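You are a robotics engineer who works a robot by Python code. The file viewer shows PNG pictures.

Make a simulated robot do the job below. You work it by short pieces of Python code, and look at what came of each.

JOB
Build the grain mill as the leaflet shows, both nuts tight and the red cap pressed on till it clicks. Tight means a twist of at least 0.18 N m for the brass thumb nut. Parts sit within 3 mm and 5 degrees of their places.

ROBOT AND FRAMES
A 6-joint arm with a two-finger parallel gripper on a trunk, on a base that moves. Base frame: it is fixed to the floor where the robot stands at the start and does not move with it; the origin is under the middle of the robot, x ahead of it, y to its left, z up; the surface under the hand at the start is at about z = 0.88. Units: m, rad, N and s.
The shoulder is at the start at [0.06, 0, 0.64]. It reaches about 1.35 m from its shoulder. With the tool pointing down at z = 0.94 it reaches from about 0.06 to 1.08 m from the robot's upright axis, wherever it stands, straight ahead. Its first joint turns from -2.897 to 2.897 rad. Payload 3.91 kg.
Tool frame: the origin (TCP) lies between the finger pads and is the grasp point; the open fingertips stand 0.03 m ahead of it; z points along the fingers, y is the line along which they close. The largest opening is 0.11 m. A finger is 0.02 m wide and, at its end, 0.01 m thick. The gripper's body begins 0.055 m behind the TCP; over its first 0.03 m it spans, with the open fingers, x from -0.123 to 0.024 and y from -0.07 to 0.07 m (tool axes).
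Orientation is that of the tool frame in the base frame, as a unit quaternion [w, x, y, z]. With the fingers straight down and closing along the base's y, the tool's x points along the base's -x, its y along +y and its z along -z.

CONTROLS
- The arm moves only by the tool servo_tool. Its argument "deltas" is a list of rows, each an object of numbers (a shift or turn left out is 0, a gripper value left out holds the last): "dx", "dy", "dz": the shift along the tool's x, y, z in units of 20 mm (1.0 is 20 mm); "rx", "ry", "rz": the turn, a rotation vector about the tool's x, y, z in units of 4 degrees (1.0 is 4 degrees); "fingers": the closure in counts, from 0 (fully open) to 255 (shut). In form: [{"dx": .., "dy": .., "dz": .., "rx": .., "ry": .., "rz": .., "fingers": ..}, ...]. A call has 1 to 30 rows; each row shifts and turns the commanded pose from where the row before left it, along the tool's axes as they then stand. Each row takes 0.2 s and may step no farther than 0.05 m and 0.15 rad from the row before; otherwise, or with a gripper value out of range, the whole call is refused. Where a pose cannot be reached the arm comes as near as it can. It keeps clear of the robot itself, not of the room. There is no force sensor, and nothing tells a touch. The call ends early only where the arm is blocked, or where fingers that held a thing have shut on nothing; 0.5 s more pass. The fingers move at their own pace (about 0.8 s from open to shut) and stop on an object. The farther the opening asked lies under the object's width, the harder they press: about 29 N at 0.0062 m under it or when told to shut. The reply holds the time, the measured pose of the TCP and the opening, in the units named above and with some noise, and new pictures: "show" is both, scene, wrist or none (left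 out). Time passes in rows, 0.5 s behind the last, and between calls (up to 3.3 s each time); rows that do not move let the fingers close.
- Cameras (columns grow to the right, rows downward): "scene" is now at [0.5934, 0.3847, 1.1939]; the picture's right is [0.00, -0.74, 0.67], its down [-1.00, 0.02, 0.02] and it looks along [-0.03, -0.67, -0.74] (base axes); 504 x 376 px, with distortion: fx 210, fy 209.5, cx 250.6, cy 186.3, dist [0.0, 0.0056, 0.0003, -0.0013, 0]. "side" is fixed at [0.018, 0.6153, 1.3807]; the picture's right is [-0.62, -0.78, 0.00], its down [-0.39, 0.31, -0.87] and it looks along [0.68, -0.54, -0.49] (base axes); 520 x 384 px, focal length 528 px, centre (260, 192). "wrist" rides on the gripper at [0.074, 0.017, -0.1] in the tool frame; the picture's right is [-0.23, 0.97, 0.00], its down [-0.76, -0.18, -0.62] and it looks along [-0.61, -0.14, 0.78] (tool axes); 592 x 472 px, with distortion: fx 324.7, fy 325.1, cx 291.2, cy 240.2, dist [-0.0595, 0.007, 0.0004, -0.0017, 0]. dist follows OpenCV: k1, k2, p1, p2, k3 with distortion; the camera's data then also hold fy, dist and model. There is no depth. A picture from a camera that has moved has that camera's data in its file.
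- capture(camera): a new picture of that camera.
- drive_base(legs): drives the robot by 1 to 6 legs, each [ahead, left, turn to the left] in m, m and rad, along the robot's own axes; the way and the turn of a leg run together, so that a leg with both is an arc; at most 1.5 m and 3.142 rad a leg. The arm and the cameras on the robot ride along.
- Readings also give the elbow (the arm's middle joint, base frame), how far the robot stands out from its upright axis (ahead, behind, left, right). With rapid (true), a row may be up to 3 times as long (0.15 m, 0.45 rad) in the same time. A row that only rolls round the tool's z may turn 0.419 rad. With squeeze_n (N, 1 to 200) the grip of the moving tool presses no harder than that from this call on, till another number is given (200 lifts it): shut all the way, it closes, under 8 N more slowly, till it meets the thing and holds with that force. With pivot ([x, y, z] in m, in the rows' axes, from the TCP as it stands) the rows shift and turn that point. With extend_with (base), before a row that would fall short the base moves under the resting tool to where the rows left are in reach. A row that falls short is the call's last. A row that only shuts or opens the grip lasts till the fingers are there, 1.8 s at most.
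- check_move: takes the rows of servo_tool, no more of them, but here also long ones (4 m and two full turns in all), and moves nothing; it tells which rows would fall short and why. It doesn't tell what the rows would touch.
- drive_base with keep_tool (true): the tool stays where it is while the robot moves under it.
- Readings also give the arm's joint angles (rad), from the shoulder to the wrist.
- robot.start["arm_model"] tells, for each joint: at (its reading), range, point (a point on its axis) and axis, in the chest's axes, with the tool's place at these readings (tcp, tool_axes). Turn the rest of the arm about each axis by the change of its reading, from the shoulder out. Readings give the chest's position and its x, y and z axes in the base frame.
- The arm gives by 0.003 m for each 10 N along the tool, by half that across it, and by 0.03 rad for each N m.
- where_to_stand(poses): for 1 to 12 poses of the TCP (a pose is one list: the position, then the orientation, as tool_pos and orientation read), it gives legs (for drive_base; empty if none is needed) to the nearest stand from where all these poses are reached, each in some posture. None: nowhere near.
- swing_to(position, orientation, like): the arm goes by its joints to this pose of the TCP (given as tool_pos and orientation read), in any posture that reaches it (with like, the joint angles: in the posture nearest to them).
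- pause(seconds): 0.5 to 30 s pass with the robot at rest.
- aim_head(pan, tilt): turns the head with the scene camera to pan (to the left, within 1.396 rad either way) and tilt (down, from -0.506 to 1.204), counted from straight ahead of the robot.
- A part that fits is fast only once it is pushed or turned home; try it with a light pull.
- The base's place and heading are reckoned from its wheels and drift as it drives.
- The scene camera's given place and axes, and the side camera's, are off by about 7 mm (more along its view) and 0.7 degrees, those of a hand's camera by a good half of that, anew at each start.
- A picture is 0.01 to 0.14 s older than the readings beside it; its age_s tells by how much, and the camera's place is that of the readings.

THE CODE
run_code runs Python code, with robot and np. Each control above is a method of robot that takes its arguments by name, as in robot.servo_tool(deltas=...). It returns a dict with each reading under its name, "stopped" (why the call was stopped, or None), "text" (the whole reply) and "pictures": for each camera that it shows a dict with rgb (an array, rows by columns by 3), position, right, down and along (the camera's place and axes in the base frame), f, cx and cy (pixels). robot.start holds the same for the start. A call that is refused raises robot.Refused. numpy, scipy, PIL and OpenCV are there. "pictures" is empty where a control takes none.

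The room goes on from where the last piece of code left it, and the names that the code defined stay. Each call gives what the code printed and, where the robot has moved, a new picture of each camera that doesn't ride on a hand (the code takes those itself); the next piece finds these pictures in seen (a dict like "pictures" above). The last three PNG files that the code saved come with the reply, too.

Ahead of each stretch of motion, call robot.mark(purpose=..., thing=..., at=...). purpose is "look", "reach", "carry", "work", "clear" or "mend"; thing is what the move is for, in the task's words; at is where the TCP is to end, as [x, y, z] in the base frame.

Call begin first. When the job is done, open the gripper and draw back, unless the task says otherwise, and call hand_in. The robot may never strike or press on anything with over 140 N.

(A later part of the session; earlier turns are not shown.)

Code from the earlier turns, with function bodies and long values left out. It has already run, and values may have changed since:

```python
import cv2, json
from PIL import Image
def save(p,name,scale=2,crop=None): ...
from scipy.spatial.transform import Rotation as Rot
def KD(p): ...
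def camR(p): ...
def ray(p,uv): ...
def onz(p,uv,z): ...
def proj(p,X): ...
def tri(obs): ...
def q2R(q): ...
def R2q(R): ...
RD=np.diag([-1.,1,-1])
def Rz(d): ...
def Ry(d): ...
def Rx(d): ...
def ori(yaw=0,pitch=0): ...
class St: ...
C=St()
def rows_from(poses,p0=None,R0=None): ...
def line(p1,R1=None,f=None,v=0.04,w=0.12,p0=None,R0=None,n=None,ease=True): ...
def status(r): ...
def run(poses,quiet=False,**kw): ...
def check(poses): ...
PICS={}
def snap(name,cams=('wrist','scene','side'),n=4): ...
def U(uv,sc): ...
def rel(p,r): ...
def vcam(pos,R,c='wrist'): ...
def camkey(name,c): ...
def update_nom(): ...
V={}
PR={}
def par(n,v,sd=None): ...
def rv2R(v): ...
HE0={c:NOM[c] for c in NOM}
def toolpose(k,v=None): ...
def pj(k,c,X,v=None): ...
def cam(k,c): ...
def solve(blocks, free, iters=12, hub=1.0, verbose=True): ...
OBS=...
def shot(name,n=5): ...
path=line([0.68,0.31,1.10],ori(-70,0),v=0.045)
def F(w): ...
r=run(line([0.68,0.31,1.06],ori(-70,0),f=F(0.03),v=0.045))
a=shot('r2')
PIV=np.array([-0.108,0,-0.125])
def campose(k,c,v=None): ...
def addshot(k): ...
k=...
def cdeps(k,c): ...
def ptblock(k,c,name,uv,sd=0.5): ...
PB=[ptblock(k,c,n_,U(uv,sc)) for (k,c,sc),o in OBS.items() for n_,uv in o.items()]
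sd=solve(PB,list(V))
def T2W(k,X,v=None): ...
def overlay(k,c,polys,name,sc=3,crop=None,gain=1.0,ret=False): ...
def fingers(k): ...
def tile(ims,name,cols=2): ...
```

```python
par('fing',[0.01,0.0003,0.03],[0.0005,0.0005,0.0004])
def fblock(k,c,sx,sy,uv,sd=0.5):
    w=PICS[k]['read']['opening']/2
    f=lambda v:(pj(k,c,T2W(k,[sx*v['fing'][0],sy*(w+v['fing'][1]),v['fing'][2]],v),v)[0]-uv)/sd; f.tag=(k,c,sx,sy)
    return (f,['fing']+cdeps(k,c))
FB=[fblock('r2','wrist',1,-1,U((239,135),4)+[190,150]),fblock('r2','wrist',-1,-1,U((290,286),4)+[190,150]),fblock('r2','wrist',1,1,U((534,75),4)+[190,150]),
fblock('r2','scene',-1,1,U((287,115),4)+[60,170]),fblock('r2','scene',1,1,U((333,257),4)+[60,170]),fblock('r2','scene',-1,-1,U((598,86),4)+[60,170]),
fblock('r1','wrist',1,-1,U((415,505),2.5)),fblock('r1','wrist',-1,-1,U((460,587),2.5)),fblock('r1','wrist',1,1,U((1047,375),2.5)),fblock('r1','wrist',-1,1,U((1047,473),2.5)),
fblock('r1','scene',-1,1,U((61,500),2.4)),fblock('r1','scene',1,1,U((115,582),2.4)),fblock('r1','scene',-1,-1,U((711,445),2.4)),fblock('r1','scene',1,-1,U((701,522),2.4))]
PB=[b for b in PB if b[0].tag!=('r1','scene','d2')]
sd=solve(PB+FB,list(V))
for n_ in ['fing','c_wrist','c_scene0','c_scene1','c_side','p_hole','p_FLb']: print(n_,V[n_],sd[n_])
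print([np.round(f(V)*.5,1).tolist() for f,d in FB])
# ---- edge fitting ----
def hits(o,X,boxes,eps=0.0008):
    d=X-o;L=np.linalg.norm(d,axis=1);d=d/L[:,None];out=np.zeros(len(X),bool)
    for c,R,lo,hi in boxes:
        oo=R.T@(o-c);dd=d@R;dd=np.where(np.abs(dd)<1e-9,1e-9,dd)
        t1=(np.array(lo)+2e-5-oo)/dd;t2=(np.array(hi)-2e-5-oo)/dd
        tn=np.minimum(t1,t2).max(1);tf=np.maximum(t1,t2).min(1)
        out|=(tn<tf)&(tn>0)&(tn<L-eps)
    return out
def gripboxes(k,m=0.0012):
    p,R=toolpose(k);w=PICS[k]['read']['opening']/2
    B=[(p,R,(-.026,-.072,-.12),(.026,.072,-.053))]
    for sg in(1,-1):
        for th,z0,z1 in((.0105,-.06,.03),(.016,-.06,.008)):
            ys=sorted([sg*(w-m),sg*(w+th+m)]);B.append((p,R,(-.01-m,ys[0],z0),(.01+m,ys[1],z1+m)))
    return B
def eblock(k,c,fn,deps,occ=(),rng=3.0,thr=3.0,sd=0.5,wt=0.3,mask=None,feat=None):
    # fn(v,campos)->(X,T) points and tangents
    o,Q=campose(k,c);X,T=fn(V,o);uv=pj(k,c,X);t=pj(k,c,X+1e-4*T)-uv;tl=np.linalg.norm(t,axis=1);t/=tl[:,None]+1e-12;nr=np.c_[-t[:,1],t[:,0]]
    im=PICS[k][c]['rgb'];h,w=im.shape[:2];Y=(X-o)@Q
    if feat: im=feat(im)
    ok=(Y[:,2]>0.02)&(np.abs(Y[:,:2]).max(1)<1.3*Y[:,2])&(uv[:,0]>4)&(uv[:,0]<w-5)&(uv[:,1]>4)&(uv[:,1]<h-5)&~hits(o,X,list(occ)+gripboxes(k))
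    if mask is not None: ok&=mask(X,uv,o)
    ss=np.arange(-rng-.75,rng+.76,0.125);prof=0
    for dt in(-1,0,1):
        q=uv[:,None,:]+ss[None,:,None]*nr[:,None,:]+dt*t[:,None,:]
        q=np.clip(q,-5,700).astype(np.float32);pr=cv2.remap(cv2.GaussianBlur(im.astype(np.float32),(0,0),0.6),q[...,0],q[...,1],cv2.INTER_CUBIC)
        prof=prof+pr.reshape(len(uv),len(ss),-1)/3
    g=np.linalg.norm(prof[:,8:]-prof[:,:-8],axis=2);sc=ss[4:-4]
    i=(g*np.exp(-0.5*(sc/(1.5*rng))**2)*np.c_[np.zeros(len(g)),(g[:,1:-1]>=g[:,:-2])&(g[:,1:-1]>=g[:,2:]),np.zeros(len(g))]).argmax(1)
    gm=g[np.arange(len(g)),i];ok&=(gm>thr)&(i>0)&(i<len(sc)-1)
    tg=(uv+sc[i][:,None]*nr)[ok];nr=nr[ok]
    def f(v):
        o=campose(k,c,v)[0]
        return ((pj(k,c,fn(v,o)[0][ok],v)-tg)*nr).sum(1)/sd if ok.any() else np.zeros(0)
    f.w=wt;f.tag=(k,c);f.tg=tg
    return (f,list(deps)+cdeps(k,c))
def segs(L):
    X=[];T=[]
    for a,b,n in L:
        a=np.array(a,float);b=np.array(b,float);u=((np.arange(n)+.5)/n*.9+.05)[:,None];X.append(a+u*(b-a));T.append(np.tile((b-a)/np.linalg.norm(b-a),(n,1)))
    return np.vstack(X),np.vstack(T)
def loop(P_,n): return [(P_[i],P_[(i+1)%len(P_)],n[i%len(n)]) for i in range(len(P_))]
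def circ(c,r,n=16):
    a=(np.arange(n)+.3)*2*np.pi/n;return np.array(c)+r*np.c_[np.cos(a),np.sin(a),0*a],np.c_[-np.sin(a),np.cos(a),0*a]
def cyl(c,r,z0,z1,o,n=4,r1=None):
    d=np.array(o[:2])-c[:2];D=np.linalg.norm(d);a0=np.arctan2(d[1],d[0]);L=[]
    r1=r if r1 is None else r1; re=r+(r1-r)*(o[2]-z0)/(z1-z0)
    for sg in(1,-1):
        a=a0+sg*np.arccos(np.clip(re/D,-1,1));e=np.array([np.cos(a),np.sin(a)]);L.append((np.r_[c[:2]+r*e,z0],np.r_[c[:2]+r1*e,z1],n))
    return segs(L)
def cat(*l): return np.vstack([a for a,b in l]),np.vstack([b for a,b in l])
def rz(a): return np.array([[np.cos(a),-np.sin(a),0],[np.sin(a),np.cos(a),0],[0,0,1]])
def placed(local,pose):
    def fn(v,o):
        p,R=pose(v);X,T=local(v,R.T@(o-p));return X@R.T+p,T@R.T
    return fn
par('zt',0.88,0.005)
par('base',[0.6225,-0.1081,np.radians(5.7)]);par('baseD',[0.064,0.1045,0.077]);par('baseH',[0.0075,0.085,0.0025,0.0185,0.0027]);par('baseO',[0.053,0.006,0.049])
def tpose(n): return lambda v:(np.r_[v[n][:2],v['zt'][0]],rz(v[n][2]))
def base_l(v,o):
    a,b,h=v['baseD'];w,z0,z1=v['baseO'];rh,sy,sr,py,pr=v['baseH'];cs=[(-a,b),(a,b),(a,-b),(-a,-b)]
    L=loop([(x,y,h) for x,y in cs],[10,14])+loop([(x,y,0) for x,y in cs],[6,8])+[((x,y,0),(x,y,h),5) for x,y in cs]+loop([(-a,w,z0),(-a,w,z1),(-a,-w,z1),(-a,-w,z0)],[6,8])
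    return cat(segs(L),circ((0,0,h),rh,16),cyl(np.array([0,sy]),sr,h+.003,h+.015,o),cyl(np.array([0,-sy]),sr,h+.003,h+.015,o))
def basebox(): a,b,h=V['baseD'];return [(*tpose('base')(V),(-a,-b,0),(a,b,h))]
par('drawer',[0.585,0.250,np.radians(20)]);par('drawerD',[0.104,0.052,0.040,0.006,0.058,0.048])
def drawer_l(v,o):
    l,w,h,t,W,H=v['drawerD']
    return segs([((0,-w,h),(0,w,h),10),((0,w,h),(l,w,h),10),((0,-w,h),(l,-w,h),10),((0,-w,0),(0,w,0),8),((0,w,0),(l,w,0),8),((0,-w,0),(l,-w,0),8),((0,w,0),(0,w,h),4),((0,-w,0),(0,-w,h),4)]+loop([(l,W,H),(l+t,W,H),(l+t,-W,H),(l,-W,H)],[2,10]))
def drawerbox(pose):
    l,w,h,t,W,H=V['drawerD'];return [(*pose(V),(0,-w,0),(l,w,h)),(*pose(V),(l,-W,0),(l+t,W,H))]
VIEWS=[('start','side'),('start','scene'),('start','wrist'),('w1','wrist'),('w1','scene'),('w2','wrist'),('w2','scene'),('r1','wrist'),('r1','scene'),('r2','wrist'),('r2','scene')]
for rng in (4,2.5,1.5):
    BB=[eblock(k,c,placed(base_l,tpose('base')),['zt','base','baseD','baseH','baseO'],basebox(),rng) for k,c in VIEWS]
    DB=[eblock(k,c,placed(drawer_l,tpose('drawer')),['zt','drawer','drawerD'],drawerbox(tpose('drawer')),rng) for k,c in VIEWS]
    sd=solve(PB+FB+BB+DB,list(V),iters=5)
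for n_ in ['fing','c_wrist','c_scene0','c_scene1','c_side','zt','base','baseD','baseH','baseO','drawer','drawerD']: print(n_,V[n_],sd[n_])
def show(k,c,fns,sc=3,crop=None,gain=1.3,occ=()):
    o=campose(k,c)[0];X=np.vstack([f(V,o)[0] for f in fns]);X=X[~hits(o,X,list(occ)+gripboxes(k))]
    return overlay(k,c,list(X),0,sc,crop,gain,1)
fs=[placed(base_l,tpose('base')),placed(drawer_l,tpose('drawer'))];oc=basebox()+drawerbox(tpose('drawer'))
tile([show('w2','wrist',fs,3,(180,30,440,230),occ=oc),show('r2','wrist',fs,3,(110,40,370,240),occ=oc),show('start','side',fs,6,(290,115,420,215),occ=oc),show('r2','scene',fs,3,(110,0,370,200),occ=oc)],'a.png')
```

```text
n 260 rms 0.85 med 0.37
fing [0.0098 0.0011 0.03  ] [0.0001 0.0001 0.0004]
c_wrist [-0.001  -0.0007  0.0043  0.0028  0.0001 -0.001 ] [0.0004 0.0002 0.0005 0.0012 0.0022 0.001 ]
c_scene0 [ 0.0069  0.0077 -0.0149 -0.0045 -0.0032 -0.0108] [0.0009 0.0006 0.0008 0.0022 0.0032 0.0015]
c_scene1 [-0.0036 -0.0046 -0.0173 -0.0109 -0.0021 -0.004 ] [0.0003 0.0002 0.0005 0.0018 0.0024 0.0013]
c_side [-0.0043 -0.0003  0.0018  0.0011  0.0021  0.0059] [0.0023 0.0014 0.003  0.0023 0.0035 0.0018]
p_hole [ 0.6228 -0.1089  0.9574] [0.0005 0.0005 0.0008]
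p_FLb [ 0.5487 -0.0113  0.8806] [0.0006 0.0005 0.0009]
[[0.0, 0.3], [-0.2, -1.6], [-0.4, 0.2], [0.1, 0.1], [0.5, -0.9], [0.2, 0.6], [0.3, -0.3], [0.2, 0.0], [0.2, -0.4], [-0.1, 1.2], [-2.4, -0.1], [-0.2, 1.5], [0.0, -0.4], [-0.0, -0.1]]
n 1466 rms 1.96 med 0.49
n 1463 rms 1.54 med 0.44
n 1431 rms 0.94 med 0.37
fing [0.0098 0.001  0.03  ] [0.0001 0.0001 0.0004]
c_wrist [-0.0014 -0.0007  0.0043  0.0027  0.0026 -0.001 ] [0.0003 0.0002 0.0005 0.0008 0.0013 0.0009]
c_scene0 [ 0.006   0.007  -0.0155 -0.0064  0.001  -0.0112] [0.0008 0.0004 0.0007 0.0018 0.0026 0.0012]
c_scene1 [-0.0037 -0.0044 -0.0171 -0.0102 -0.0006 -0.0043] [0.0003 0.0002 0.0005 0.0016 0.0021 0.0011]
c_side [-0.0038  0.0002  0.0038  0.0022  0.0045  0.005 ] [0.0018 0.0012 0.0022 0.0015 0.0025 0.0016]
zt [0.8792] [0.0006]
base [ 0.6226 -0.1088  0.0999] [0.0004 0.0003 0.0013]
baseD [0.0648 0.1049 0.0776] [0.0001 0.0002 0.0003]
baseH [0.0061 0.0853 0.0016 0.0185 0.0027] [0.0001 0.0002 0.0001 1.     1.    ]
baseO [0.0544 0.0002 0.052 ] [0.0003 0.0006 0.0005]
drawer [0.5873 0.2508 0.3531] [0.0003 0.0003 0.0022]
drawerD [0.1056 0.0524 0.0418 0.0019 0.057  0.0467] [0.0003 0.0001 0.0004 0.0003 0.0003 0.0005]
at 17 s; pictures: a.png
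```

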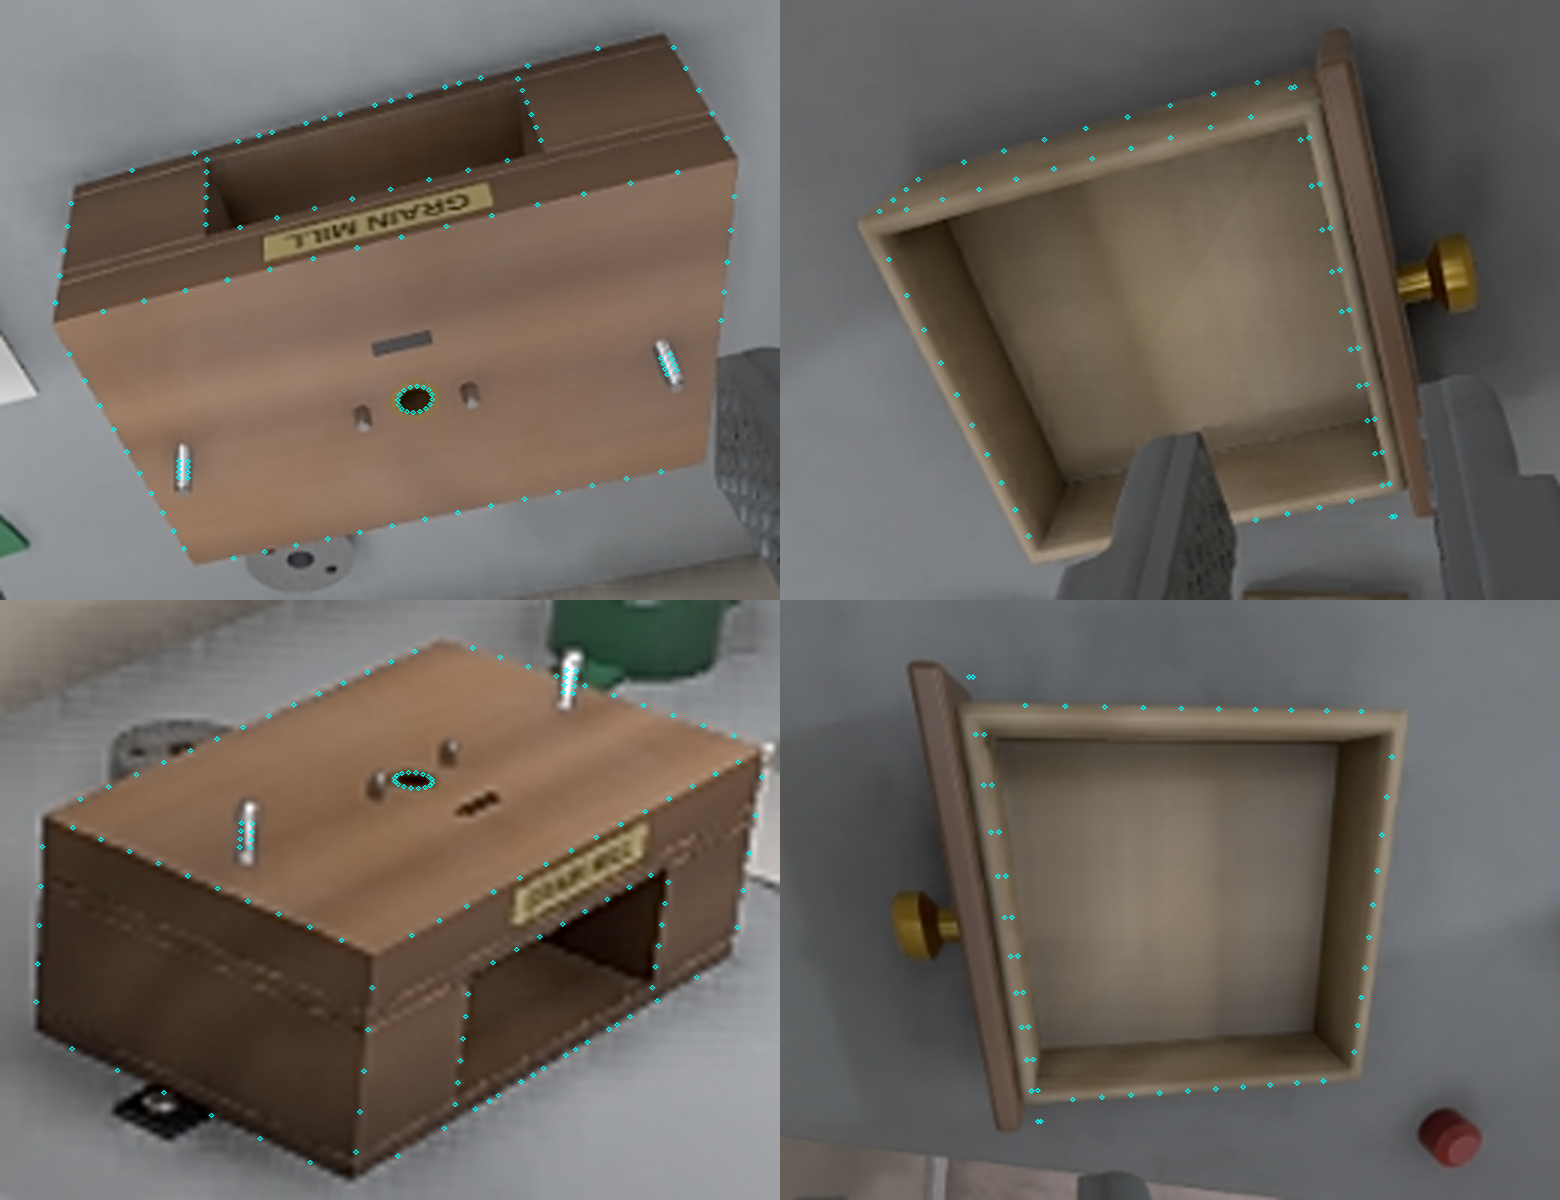

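```python
def base_l(v,o):
    a,b,h=v['baseD'];w,z0,z1=v['baseO'];z0=0.008;rh,sy,sr,py,pr=v['baseH'];cs=[(-a,b),(a,b),(a,-b),(-a,-b)]
    L=loop([(x,y,h) for x,y in cs],[12,18])+loop([(x,y,0) for x,y in cs],[6,8])+[((x,y,0),(x,y,h),5) for x,y in cs]+loop([(-a,w,z0),(-a,w,z1),(-a,-w,z1),(-a,-w,z0)],[6,8])[:3]
    return cat(segs(L),circ((0,0,h),rh,16))
V['drawerD'][:]=[0.114,0.0524,0.0418,0.007,0.059,0.048]
def drawer_l(v,o):
    l,w,h,t,W,H=v['drawerD'];ti=v['drawerT'][0]
    return segs([((0,-w,h),(0,w,h),10),((0,w,h),(l,w,h),10),((0,-w,h),(l,-w,h),10),((0,-w,0),(0,w,0),8),((0,w,0),(l,w,0),8),((0,-w,0),(l,-w,0),8),((0,w,0),(0,w,h),4),((0,-w,0),(0,-w,h),4)]+loop([(l,W,H),(l+t,W,H),(l+t,-W,H),(l,-W,H)],[2,10])+loop([(ti,w-ti,h),(l-ti,w-ti,h),(l-ti,ti-w,h),(ti,ti-w,h)],[8]))
par('drawerT',0.005)
for rng in (3,2,1.5):
    BB=[eblock(k,c,placed(base_l,tpose('base')),['zt','base','baseD','baseH','baseO'],basebox(),1.5) for k,c in VIEWS]
    DB=[eblock(k,c,placed(drawer_l,tpose('drawer')),['zt','drawer','drawerD','drawerT'],drawerbox(tpose('drawer')),rng,wt=0.15) for k,c in VIEWS]
    sd=solve(PB+FB+BB+DB,list(V),iters=5)
for n_ in ['fing','c_wrist','c_scene1','zt','base','baseD','baseO','drawer','drawerD','drawerT']: print(n_,V[n_],sd[n_])
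def B2W(X): p,R=tpose('base')(V);return np.array(X,float)@R.T+p
fs=[placed(base_l,tpose('base')),placed(drawer_l,tpose('drawer'))];oc=basebox()+drawerbox(tpose('drawer'))
a_=V['baseD'][0]
marks=[B2W([(-a_,y,z)]) for y in(-.1,-.08,-.06,.06,.08,.1) for z in(0.008,0.052)]
tile([overlay('w2','wrist',marks,0,6,(300,30,430,130),1.6,1),show('r2','wrist',fs,3,(110,40,370,240),occ=oc),show('start','side',fs,6,(120,180,250,280),occ=oc),show('r2','scene',fs,3,(110,0,370,200),occ=oc)],'a.png')
```

```text
n 1570 rms 1.63 med 0.4
n 1565 rms 1.15 med 0.39
n 1550 rms 0.96 med 0.34
fing [0.0098 0.001  0.03  ] [0.0001 0.0001 0.0004]
c_wrist [-0.0014 -0.0007  0.0044  0.0028  0.002  -0.0013] [0.0003 0.0002 0.0005 0.0009 0.0013 0.0009]
c_scene1 [-0.0036 -0.0044 -0.0172 -0.0102 -0.0016 -0.0046] [0.0003 0.0002 0.0005 0.0016 0.0021 0.0011]
zt [0.8795] [0.0006]
base [ 0.6228 -0.1088  0.1   ] [0.0004 0.0003 0.0014]
baseD [0.0648 0.1048 0.0774] [0.0001 0.0002 0.0003]
baseO [0.0544 0.006  0.0518] [0.0002 1.     0.0005]
drawer [0.5875 0.2508 0.3531] [0.0004 0.0003 0.0025]
drawerD [0.1125 0.0523 0.0416 0.0069 0.0594 0.0459] [0.0003 0.0001 0.0004 0.0004 0.0003 0.0006]
drawerT [0.0033] [0.0002]
at 17 s; pictures: a.png
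```

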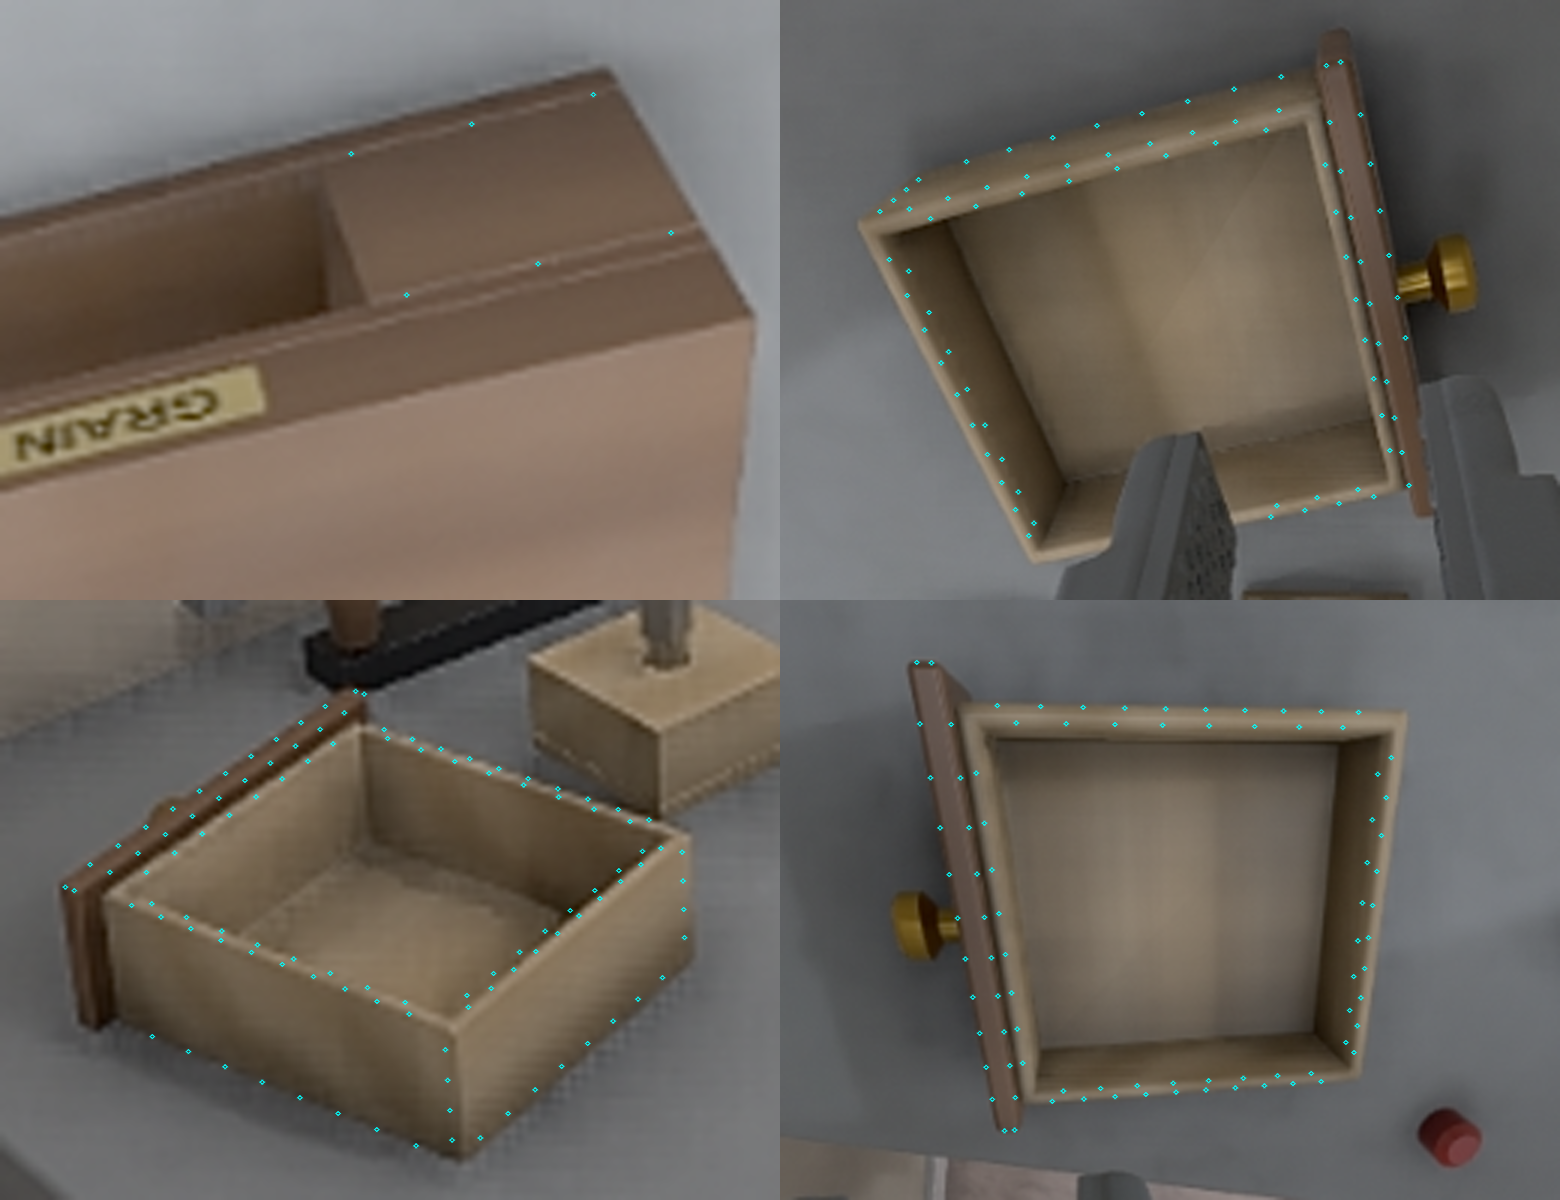

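```python
def ry(a): return np.array([[np.cos(a),0,np.sin(a)],[0,1,0],[-np.sin(a),0,np.cos(a)]])
par('drawerP',0.03)
dpose=lambda v:(np.r_[v['drawer'][:2],v['zt'][0]],rz(v['drawer'][2])@ry(-v['drawerP'][0]))
V['drawerD'][:]=[0.1135,0.0523,0.040,0.006,0.059,0.044]
for rng in (2,1.5,1.2):
    DB=[eblock(k,c,placed(drawer_l,dpose),['zt','drawer','drawerD','drawerT','drawerP'],drawerbox(dpose),rng,wt=0.2) for k,c in VIEWS]
    sd=solve(PB+FB+BB+DB,list(V),iters=5)
for n_ in ['c_wrist','c_scene1','zt','base','baseD','baseO','drawer','drawerD','drawerT','drawerP']: print(n_,V[n_],sd[n_])
fs=[placed(drawer_l,dpose)];oc=drawerbox(dpose)
# head outline guess
def boxlines(p,R,lo,hi):
    c=np.array([[x,y,z] for x in(lo[0],hi[0]) for y in(lo[1],hi[1]) for z in(lo[2],hi[2])])@R.T+p
    return [c[[0,1,3,2,0,4,5,7,6,4]],c[[1,5]],c[[3,7]],c[[2,6]]]
t,Q=campose('r2','scene')
L=boxlines(t,Q,(-.035,-.028,-.085),(.035,.028,0))
t,Q=campose('r2','wrist');L+=boxlines(t,Q,(-.015,-.015,-.03),(.015,.015,0))
tile([overlay('r2','side',L+fingers('r2'),0,5,(55,25,211,175),1.5,1),show('r2','wrist',fs,3,(110,40,370,240),occ=oc),show('start','side',fs,6,(120,180,250,280),occ=oc),show('r2','scene',fs,3,(110,0,370,200),occ=oc)],'a.png')
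print(HE0['scene1'][0]+V['c_scene1'][:3])
```

```text
n 1578 rms 1.23 med 0.44
n 1555 rms 0.95 med 0.37
n 1529 rms 0.81 med 0.34
c_wrist [-0.0014 -0.0008  0.0043  0.0026  0.0019 -0.0013] [0.0003 0.0002 0.0005 0.0009 0.0013 0.0009]
c_scene1 [-0.0036 -0.0044 -0.0172 -0.0103 -0.0017 -0.0049] [0.0003 0.0002 0.0005 0.0016 0.0021 0.0011]
zt [0.8794] [0.0006]
base [ 0.6227 -0.1087  0.1   ] [0.0004 0.0003 0.0014]
baseD [0.0648 0.1048 0.0774] [0.0001 0.0002 0.0003]
baseO [0.0544 0.006  0.0519] [0.0002 1.     0.0005]
drawer [0.5879 0.2509 0.3541] [0.0004 0.0003 0.0022]
drawerD [0.1124 0.0523 0.0414 0.0064 0.0595 0.0454] [0.0003 0.0001 0.0004 0.0002 0.0003 0.0006]
drawerT [0.0034] [0.0001]
drawerP [0.0073] [0.0043]
[-0.0595 -0.0204 -0.0508]
at 17 s; pictures: a.png
```

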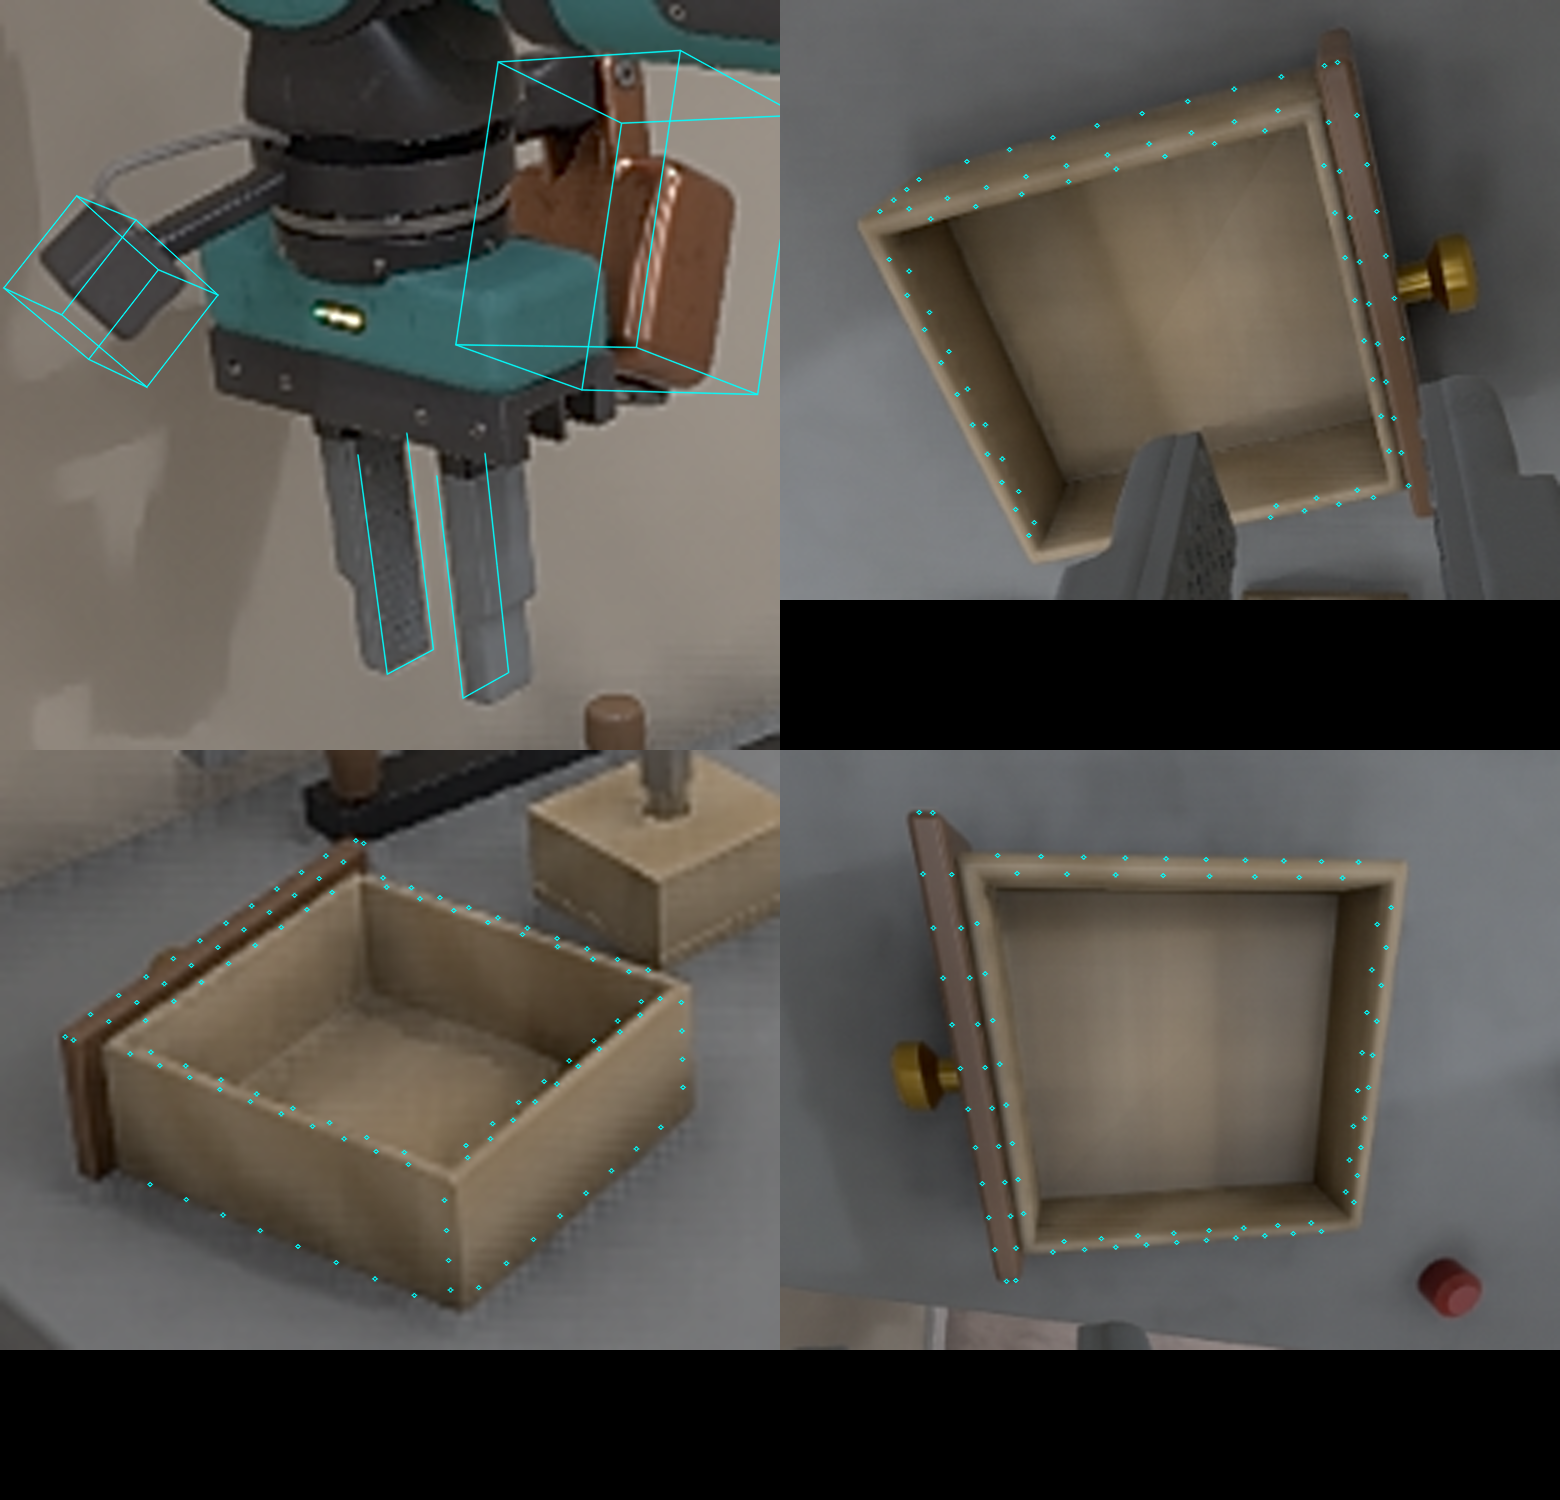

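```python
def sync(k=None,rot=True):
    # offset between the measured and the commanded pose
    if k is None: p,R=np.array(C.last['tool_pos']),q2R(C.last['orientation'])
    else: p,R=toolpose(k)
    C.dp=p-C.p; C.dR=R@C.R.T if rot else np.eye(3)
def via(*wps):
    # wps: (pos,R,dict)
    out=[];p,R=C.p,C.R
    for w in wps:
        kw=w[2] if len(w)>2 else {}
        l=line(np.array(w[0])-C.dp,C.dR.T@w[1],p0=p,R0=R,**kw);out+=l;p,R=l[-1][:2]
    return out
def grip(f,n=1,**kw): return run([(C.p,C.R,f)]*n,**kw)
sync('r2')
p,R=tpose('drawer')(V);G=p+R@np.array([0.114,0.026,0.042]);yawD=np.degrees(V['drawer'][2])-90;print(G,yawD)
robot.mark(purpose='reach',thing='drawer',at=G.tolist())
r=run(via((G+[0,0,0.05],ori(yawD),dict(v=0.035,ease=False)),(G,ori(yawD),dict(v=0.018))))
a=shot('d0')
tile([overlay('d0','wrist',[],0,2,(100,40,490,340),1.3,1),overlay('d0','scene',[],0,2,(40,0,430,300),1.3,1)],'a.png')
```

```text
[0.6858 0.3148 0.9214] -69.7114296085364
t 18.8 pos [0.6852 0.3162 0.921 ] err mm [-1.7  1.2  1.1] rot err deg [-0.06  0.23 -0.32] open 0.0301 stopped None j [-0.468, 0.183, 0.0, 1.627, 0.002, 1.33, 1.689]
at 19 s; pictures: scene, side, a.png
```

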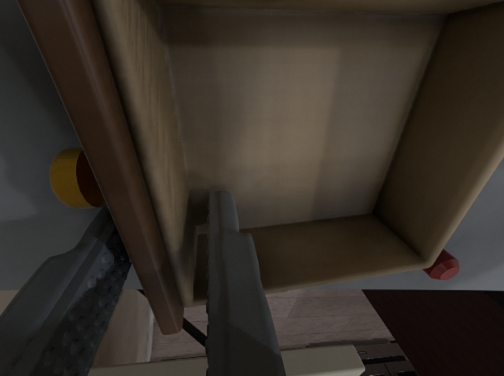

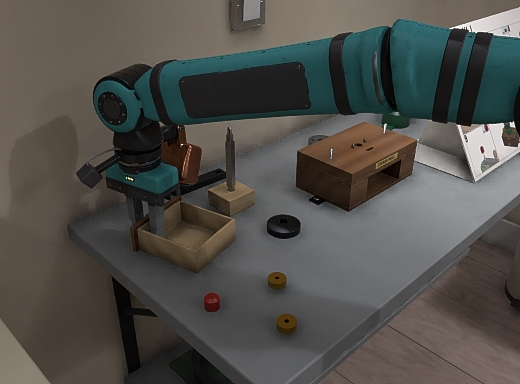

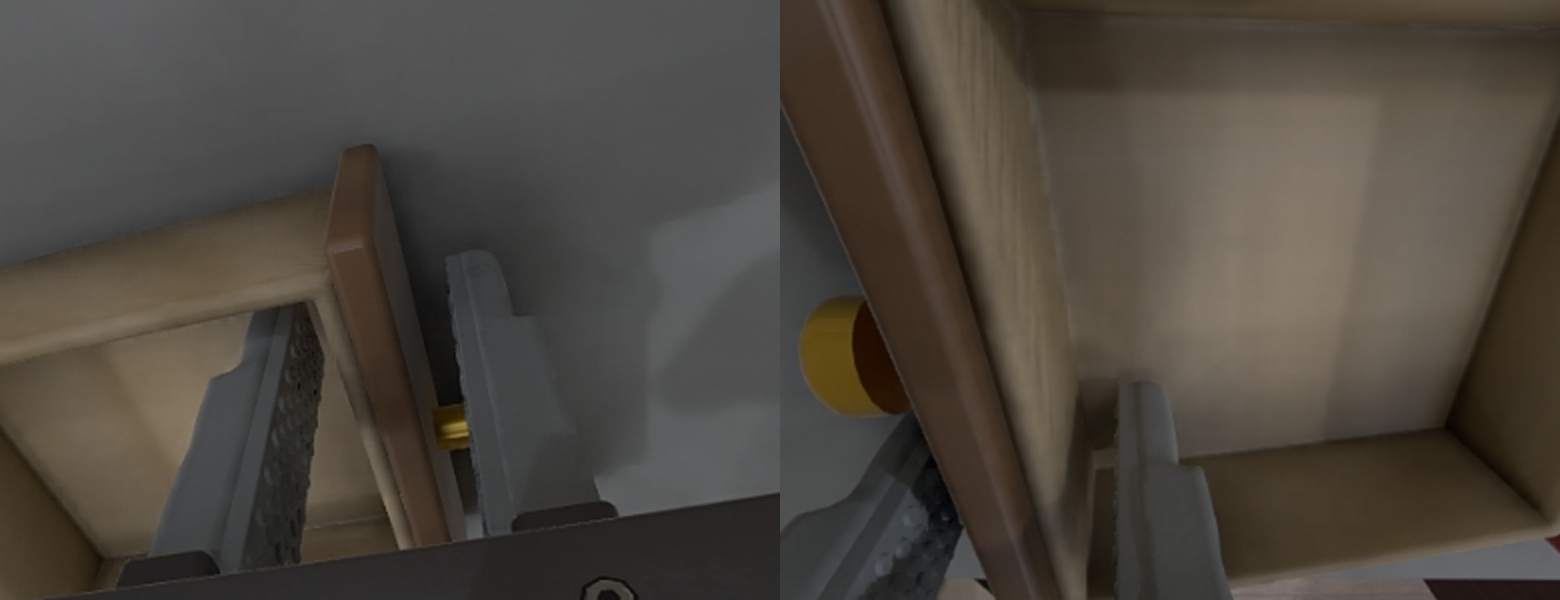

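```python
r=grip(255)
from scipy.interpolate import CubicSpline, PchipInterpolator
def ypr(R):
    M=R@RD;e=Rot.from_matrix(M).as_euler('ZYX',degrees=True);return np.array([e[0],-e[1],e[2]])
def ori(yaw=0,pitch=0,roll=0): return Rz(yaw)@Ry(-pitch)@Rx(roll)@RD
def spline(wps,v=0.04,w=0.13,f=None,f_from=0):
    # wps: [x,y,z,yaw,pitch,(roll)] in measured frame
    W=[np.r_[C.p+C.dp,ypr(C.dR@C.R)]]+[np.r_[q,np.zeros(6-len(q))] for q in wps];W=np.array(W,float)
    j=C.last['joint angles'];y0=-np.degrees(j[0]+j[6]);W[0,3]+=360*np.round((y0-W[0,3])/360)
    cost=lambda W:np.maximum(np.linalg.norm(np.diff(W[:,:3],axis=0),axis=1)/v,np.radians(np.linalg.norm(np.diff(W[:,3:],axis=0),axis=1))/w)
    u=np.r_[0,np.cumsum(cost(W))];S=PchipInterpolator(u,W);uu=np.linspace(0,u[-1],400);cc=np.r_[0,np.cumsum(cost(S(uu)))]
    n=int(np.ceil(cc[-1]));wts=np.r_[0.4,np.ones(max(n-1,0)),0.6,0.25];ts=np.interp(np.cumsum(wts)/wts.sum()*cc[-1],cc,uu)
    return [(q[:3]-C.dp,C.dR.T@ori(*q[3:]),f if i>=f_from else None) for i,q in enumerate(S(ts))]
def boxpts(p,R,lo,hi,d=0.012):
    g=np.stack(np.meshgrid(*[np.linspace(a,b,max(2,int((b-a)/d)+1)) for a,b in zip(lo,hi)]),-1).reshape(-1,3);return g@R.T+p
def handpts(w=0.11):
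    I=np.eye(3);o=np.zeros(3);w=w/2
    ts,Qs=HE0['scene1'][0]+V['c_scene1'][:3],HE0['scene1'][1];tw,Qw=HE0['wrist']
    return {'fing':np.vstack([boxpts(o,I,(-.01,w,.008),(.01,w+.01,.03)),boxpts(o,I,(-.01,-w-.01,.008),(.01,-w,.03)),boxpts(o,I,(-.012,w,-.06),(.012,w+.018,.008)),boxpts(o,I,(-.012,-w-.018,-.06),(.012,-w,.008))]),
     'body':boxpts(o,I,(-.027,-.07,-.11),(.027,.07,-.055)),'head':np.vstack([boxpts(ts,Qs,(-.042,-.022,-.07),(.042,.022,0)),boxpts(o,I,(-.13,-.03,-.16),(-.03,.03,-.10))]),
     'cam':boxpts(tw,Qw,(-.014,-.014,-.028),(.014,.014,0)),'wrist':boxpts(o,I,(-.055,-.055,-.26),(.055,.055,-.14),0.02)}
wallpts=np.array([onz(cam('w1','scene'),U(q,3),0.8794) for q in[(0,58),(1003,360)]]+[onz(cam('r2','wrist'),U(q,2),0.8794) for q in[(1012,0),(822,570)]]+[onz(cam('w2','scene'),U(q,3),0.8794) for q in[(0,127),(847,366)]]);print(wallpts)
I3=np.eye(3);O3=np.zeros(3)
lx=V['p_lTR']-V['p_lTL'];lx[2]=0;lx/=np.linalg.norm(lx);lu=V['p_lTL']-V['p_lBL'];lu-=lx*(lu@lx);Lh=np.linalg.norm(lu);lu/=Lh
OBST={'base':basebox()[0],'studL':(B2W([0,.085,0]),I3,(-.003,-.003,0),(.003,.003,.099)),'studR':(B2W([0,-.085,0]),I3,(-.003,-.003,0),(.003,.003,.099)),
'shaft':(np.array([.6975,.140,.88]),I3,(-.008,-.008,0),(.008,.008,.154)),'block':(np.array([.6975,.140,.88]),I3,(-.035,-.035,0),(.035,.035,.032)),
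'knob':(np.array([.787,.2,.88]),I3,(-.014,-.014,0),(.014,.014,.065)),'leaflet':(V['p_lBL'].copy(),np.array([lx,lu,np.cross(lx,lu)]).T,(0,0,-.004),(.43,Lh,.002)),
'wall':(wallpts[0],rz(0.095),(0,-2,-1),(1,2,1)),'table':(np.array([0,0,.8794]),I3,(.3,-.8,-.05),(.9,.4,0))}
def clear(poses,w=0.11,held=None,skip=()):
    H=handpts(w)
    if held is not None: H['held']=held
    res={}
    for i,(p,R,f) in enumerate(poses):
        for hn,X in H.items():
            Xw=X@(C.dR@R).T+p+C.dp
            for on,(c,Q,lo,hi) in OBST.items():
                if on in skip: continue
                Y=(Xw-c)@Q;d=np.linalg.norm(np.maximum(np.maximum(np.array(lo)-Y,Y-np.array(hi)),0),axis=1).min()
                if d<res.get((hn,on),(0.035,))[0]: res[(hn,on)]=(round(float(d),4),i)
    print(len(poses),'rows;',res)
a=shot('d1');sync('d1')
par('dh',np.zeros(6),[0.003]*3+[0.03]*3)
p,R=toolpose('d1');pd,Rd=tpose('drawer')(V);DH0=(R.T@(pd-p),R.T@Rd)
def inhand(n,H0): return lambda v:(H0[0]+v[n][:3],rv2R(v[n][3:])@H0[1])
def hpose(k,n,H0):
    def f(v):
        p,R=toolpose(k,v);t,Q=inhand(n,H0)(v);return p+R@t,R@Q
    return f
held=boxpts(*DH0,(0,-.06,0),(.14,.06,.046))
yB=np.degrees(V['base'][2]);E=B2W([-0.0648-0.022-0.114,-0.0275,0.075]);print(E)
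path=spline([[0.675,0.317,0.975,-68],[0.53,0.22,1.02,-20],[0.42,-0.03,1.02,60],[*E,yB+90]])
clear(path,0.012,held);check(path)
```

```text
t 19.6 pos [0.6852 0.3166 0.9207] err mm [-1.7  1.6  0.8] rot err deg [0.1  0.26 0.16] open 0.0127 stopped None j [-0.468, 0.185, 0.0, 1.625, 0.0, 1.33, 1.681]
[[ 0.8427  0.1676  0.8794]
 [ 0.935  -0.686   0.8794]
 [ 0.8216  0.4008  0.8794]
 [ 0.8512  0.1132  0.8794]
 [ 0.8687 -0.1004  0.8794]
 [ 0.9321 -0.6882  0.8794]]
[ 0.4257 -0.1562  0.9544]
26 rows; {('fing', 'table'): (0.0269, 0), ('held', 'table'): (0.0153, 0), ('held', 'base'): (0.0046, 22)}
every row is in reach
at 20 s; pictures: scene, side
```

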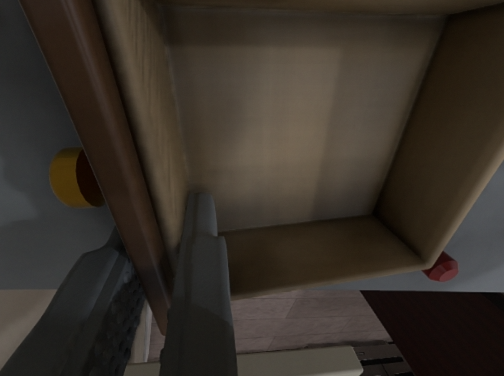

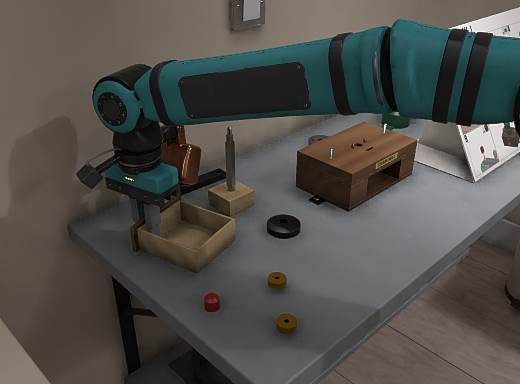

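```python
E=B2W([-0.0648-0.022-0.114,-0.0275,0.054])
path=spline([[0.675,0.317,0.975,-68],[0.53,0.22,1.02,-15],[0.43,0.0,1.025,70],[0.415,-0.125,0.98,94],[*E,yB+90]])
clear(path,0.012,held)
robot.mark(purpose='carry',thing='drawer',at=B2W([-0.0648-0.028,-0.0275,0.051]).tolist())
r=run(path)
a=shot('d2')
tile([overlay('d2','wrist',[],0,1.5,(0,0,520,400),1.3,1),overlay('d2','scene',[],0,1.5,None,1.3,1),overlay('d2','side',[],0,4,(325,120,520,270),1.3,1)],'a.png')
```

```text
28 rows; {('fing', 'table'): (0.024, 27), ('held', 'table'): (0.0121, 27), ('held', 'base'): (0.0141, 23)}
t 25.8 pos [ 0.4251 -0.1587  0.9339] err mm [-2.7 -1.5  1.5] rot err deg [-0.12  0.07 -0.07] open 0.0127 stopped None j [0.407, -0.33, 0.0, 2.124, -0.002, 1.342, -2.072]
at 26 s; pictures: scene, side, a.png
```

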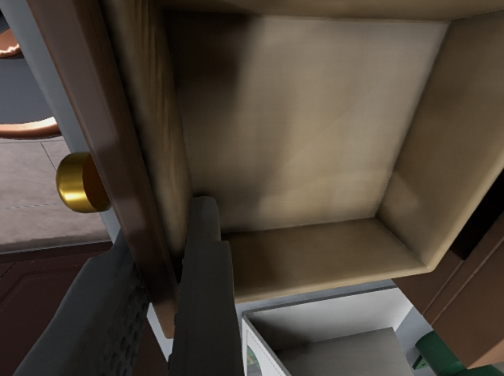

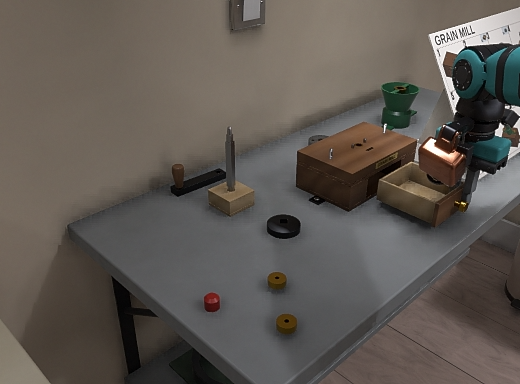

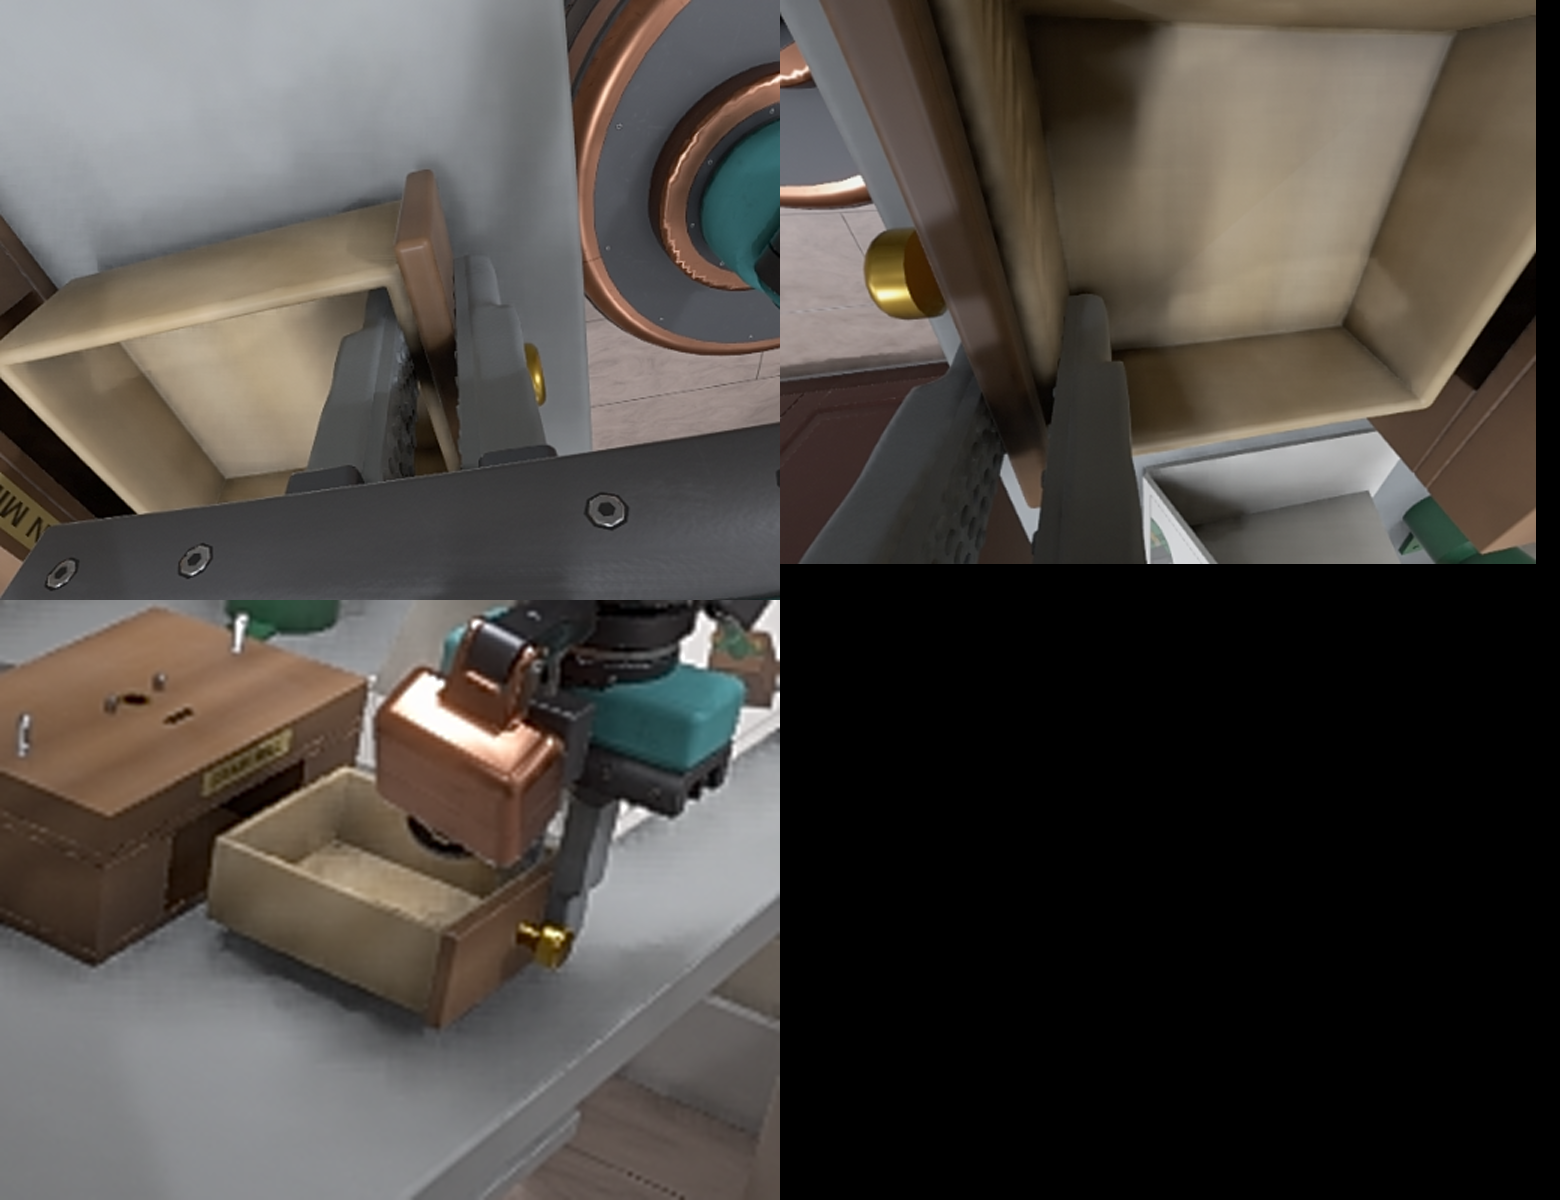

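```python
def fing_fn(k):
    w=PICS[k]['read']['opening']/2
    def loc(v,o):
        hw,e,zt=v['fing'];L=[];sx=np.sign(o[0])
        for sg in(1,-1):
            y=sg*(w+e)
            L+=[((sx*hw,y+sg*.0005,zt),(sx*hw,y+sg*.0045,zt),5)]
            if (y-o[1])*sg>0.012: L+=[((hw,y,zt),(-hw,y,zt),5),((-sx*hw,y,zt),(-sx*hw,y,-.02),8)]
            L+=[((sx*hw,sg*(w+v['fing2'][0]),.021),(sx*hw,sg*(w+v['fing2'][1]),.010),4),((sx*hw,sg*(w+v['fing2'][2]),.001),(sx*hw,sg*(w+v['fing2'][3]),-.012),4)]
        return segs(L)
    o0=campose(k,'scene')[0];p,R=toolpose(k);o0=R.T@(o0-p)
    return placed(lambda v,o:loc(v,o0),lambda v:toolpose(k,v))
par('fing2',[0.0095,0.0095,0.013,0.013],0.003)
for k in PICS: PR['h_'+k]=(np.zeros(2),np.ones(2)*0.008)
def addshot(k):
    if 's_'+k not in V: par('s_'+k,np.zeros(6),[0.0004]*3+[0.0008]*3)
    if 'h_'+k not in V: par('h_'+k,np.zeros(2),0.008)
_gb=gripboxes
def fingblock(k,rng,**kw):
    global gripboxes
    gripboxes=lambda k:[]
    try: return eblock(k,'scene',fing_fn(k),['fing','fing2'],(),rng,**kw)
    finally: gripboxes=_gb
ims=[]
for k in ('r2','d0','d1','d2'):
    print(k,PICS[k]['read']['head pan, tilt'],np.degrees(Rot.from_matrix(rel(PICS[k]['scene'],PICS[k]['read'])[1]).as_rotvec()))
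    ims.append(overlay(k,'scene',list(fing_fn(k)(V,np.zeros(3))[0]),0,4,(80,170,275,300),2,1))
tile(ims,'a.png')
```

```text
r2 [-0.178, 0.538] [-16.2169  31.563  -84.6972]
d0 [-0.178, 0.538] [-16.278   31.6497 -84.6342]
d1 [-0.178, 0.538] [-16.1048  31.5322 -84.6404]
d2 [-0.178, 0.538] [-16.2552  31.699  -84.5745]
at 26 s; pictures: a.png
```

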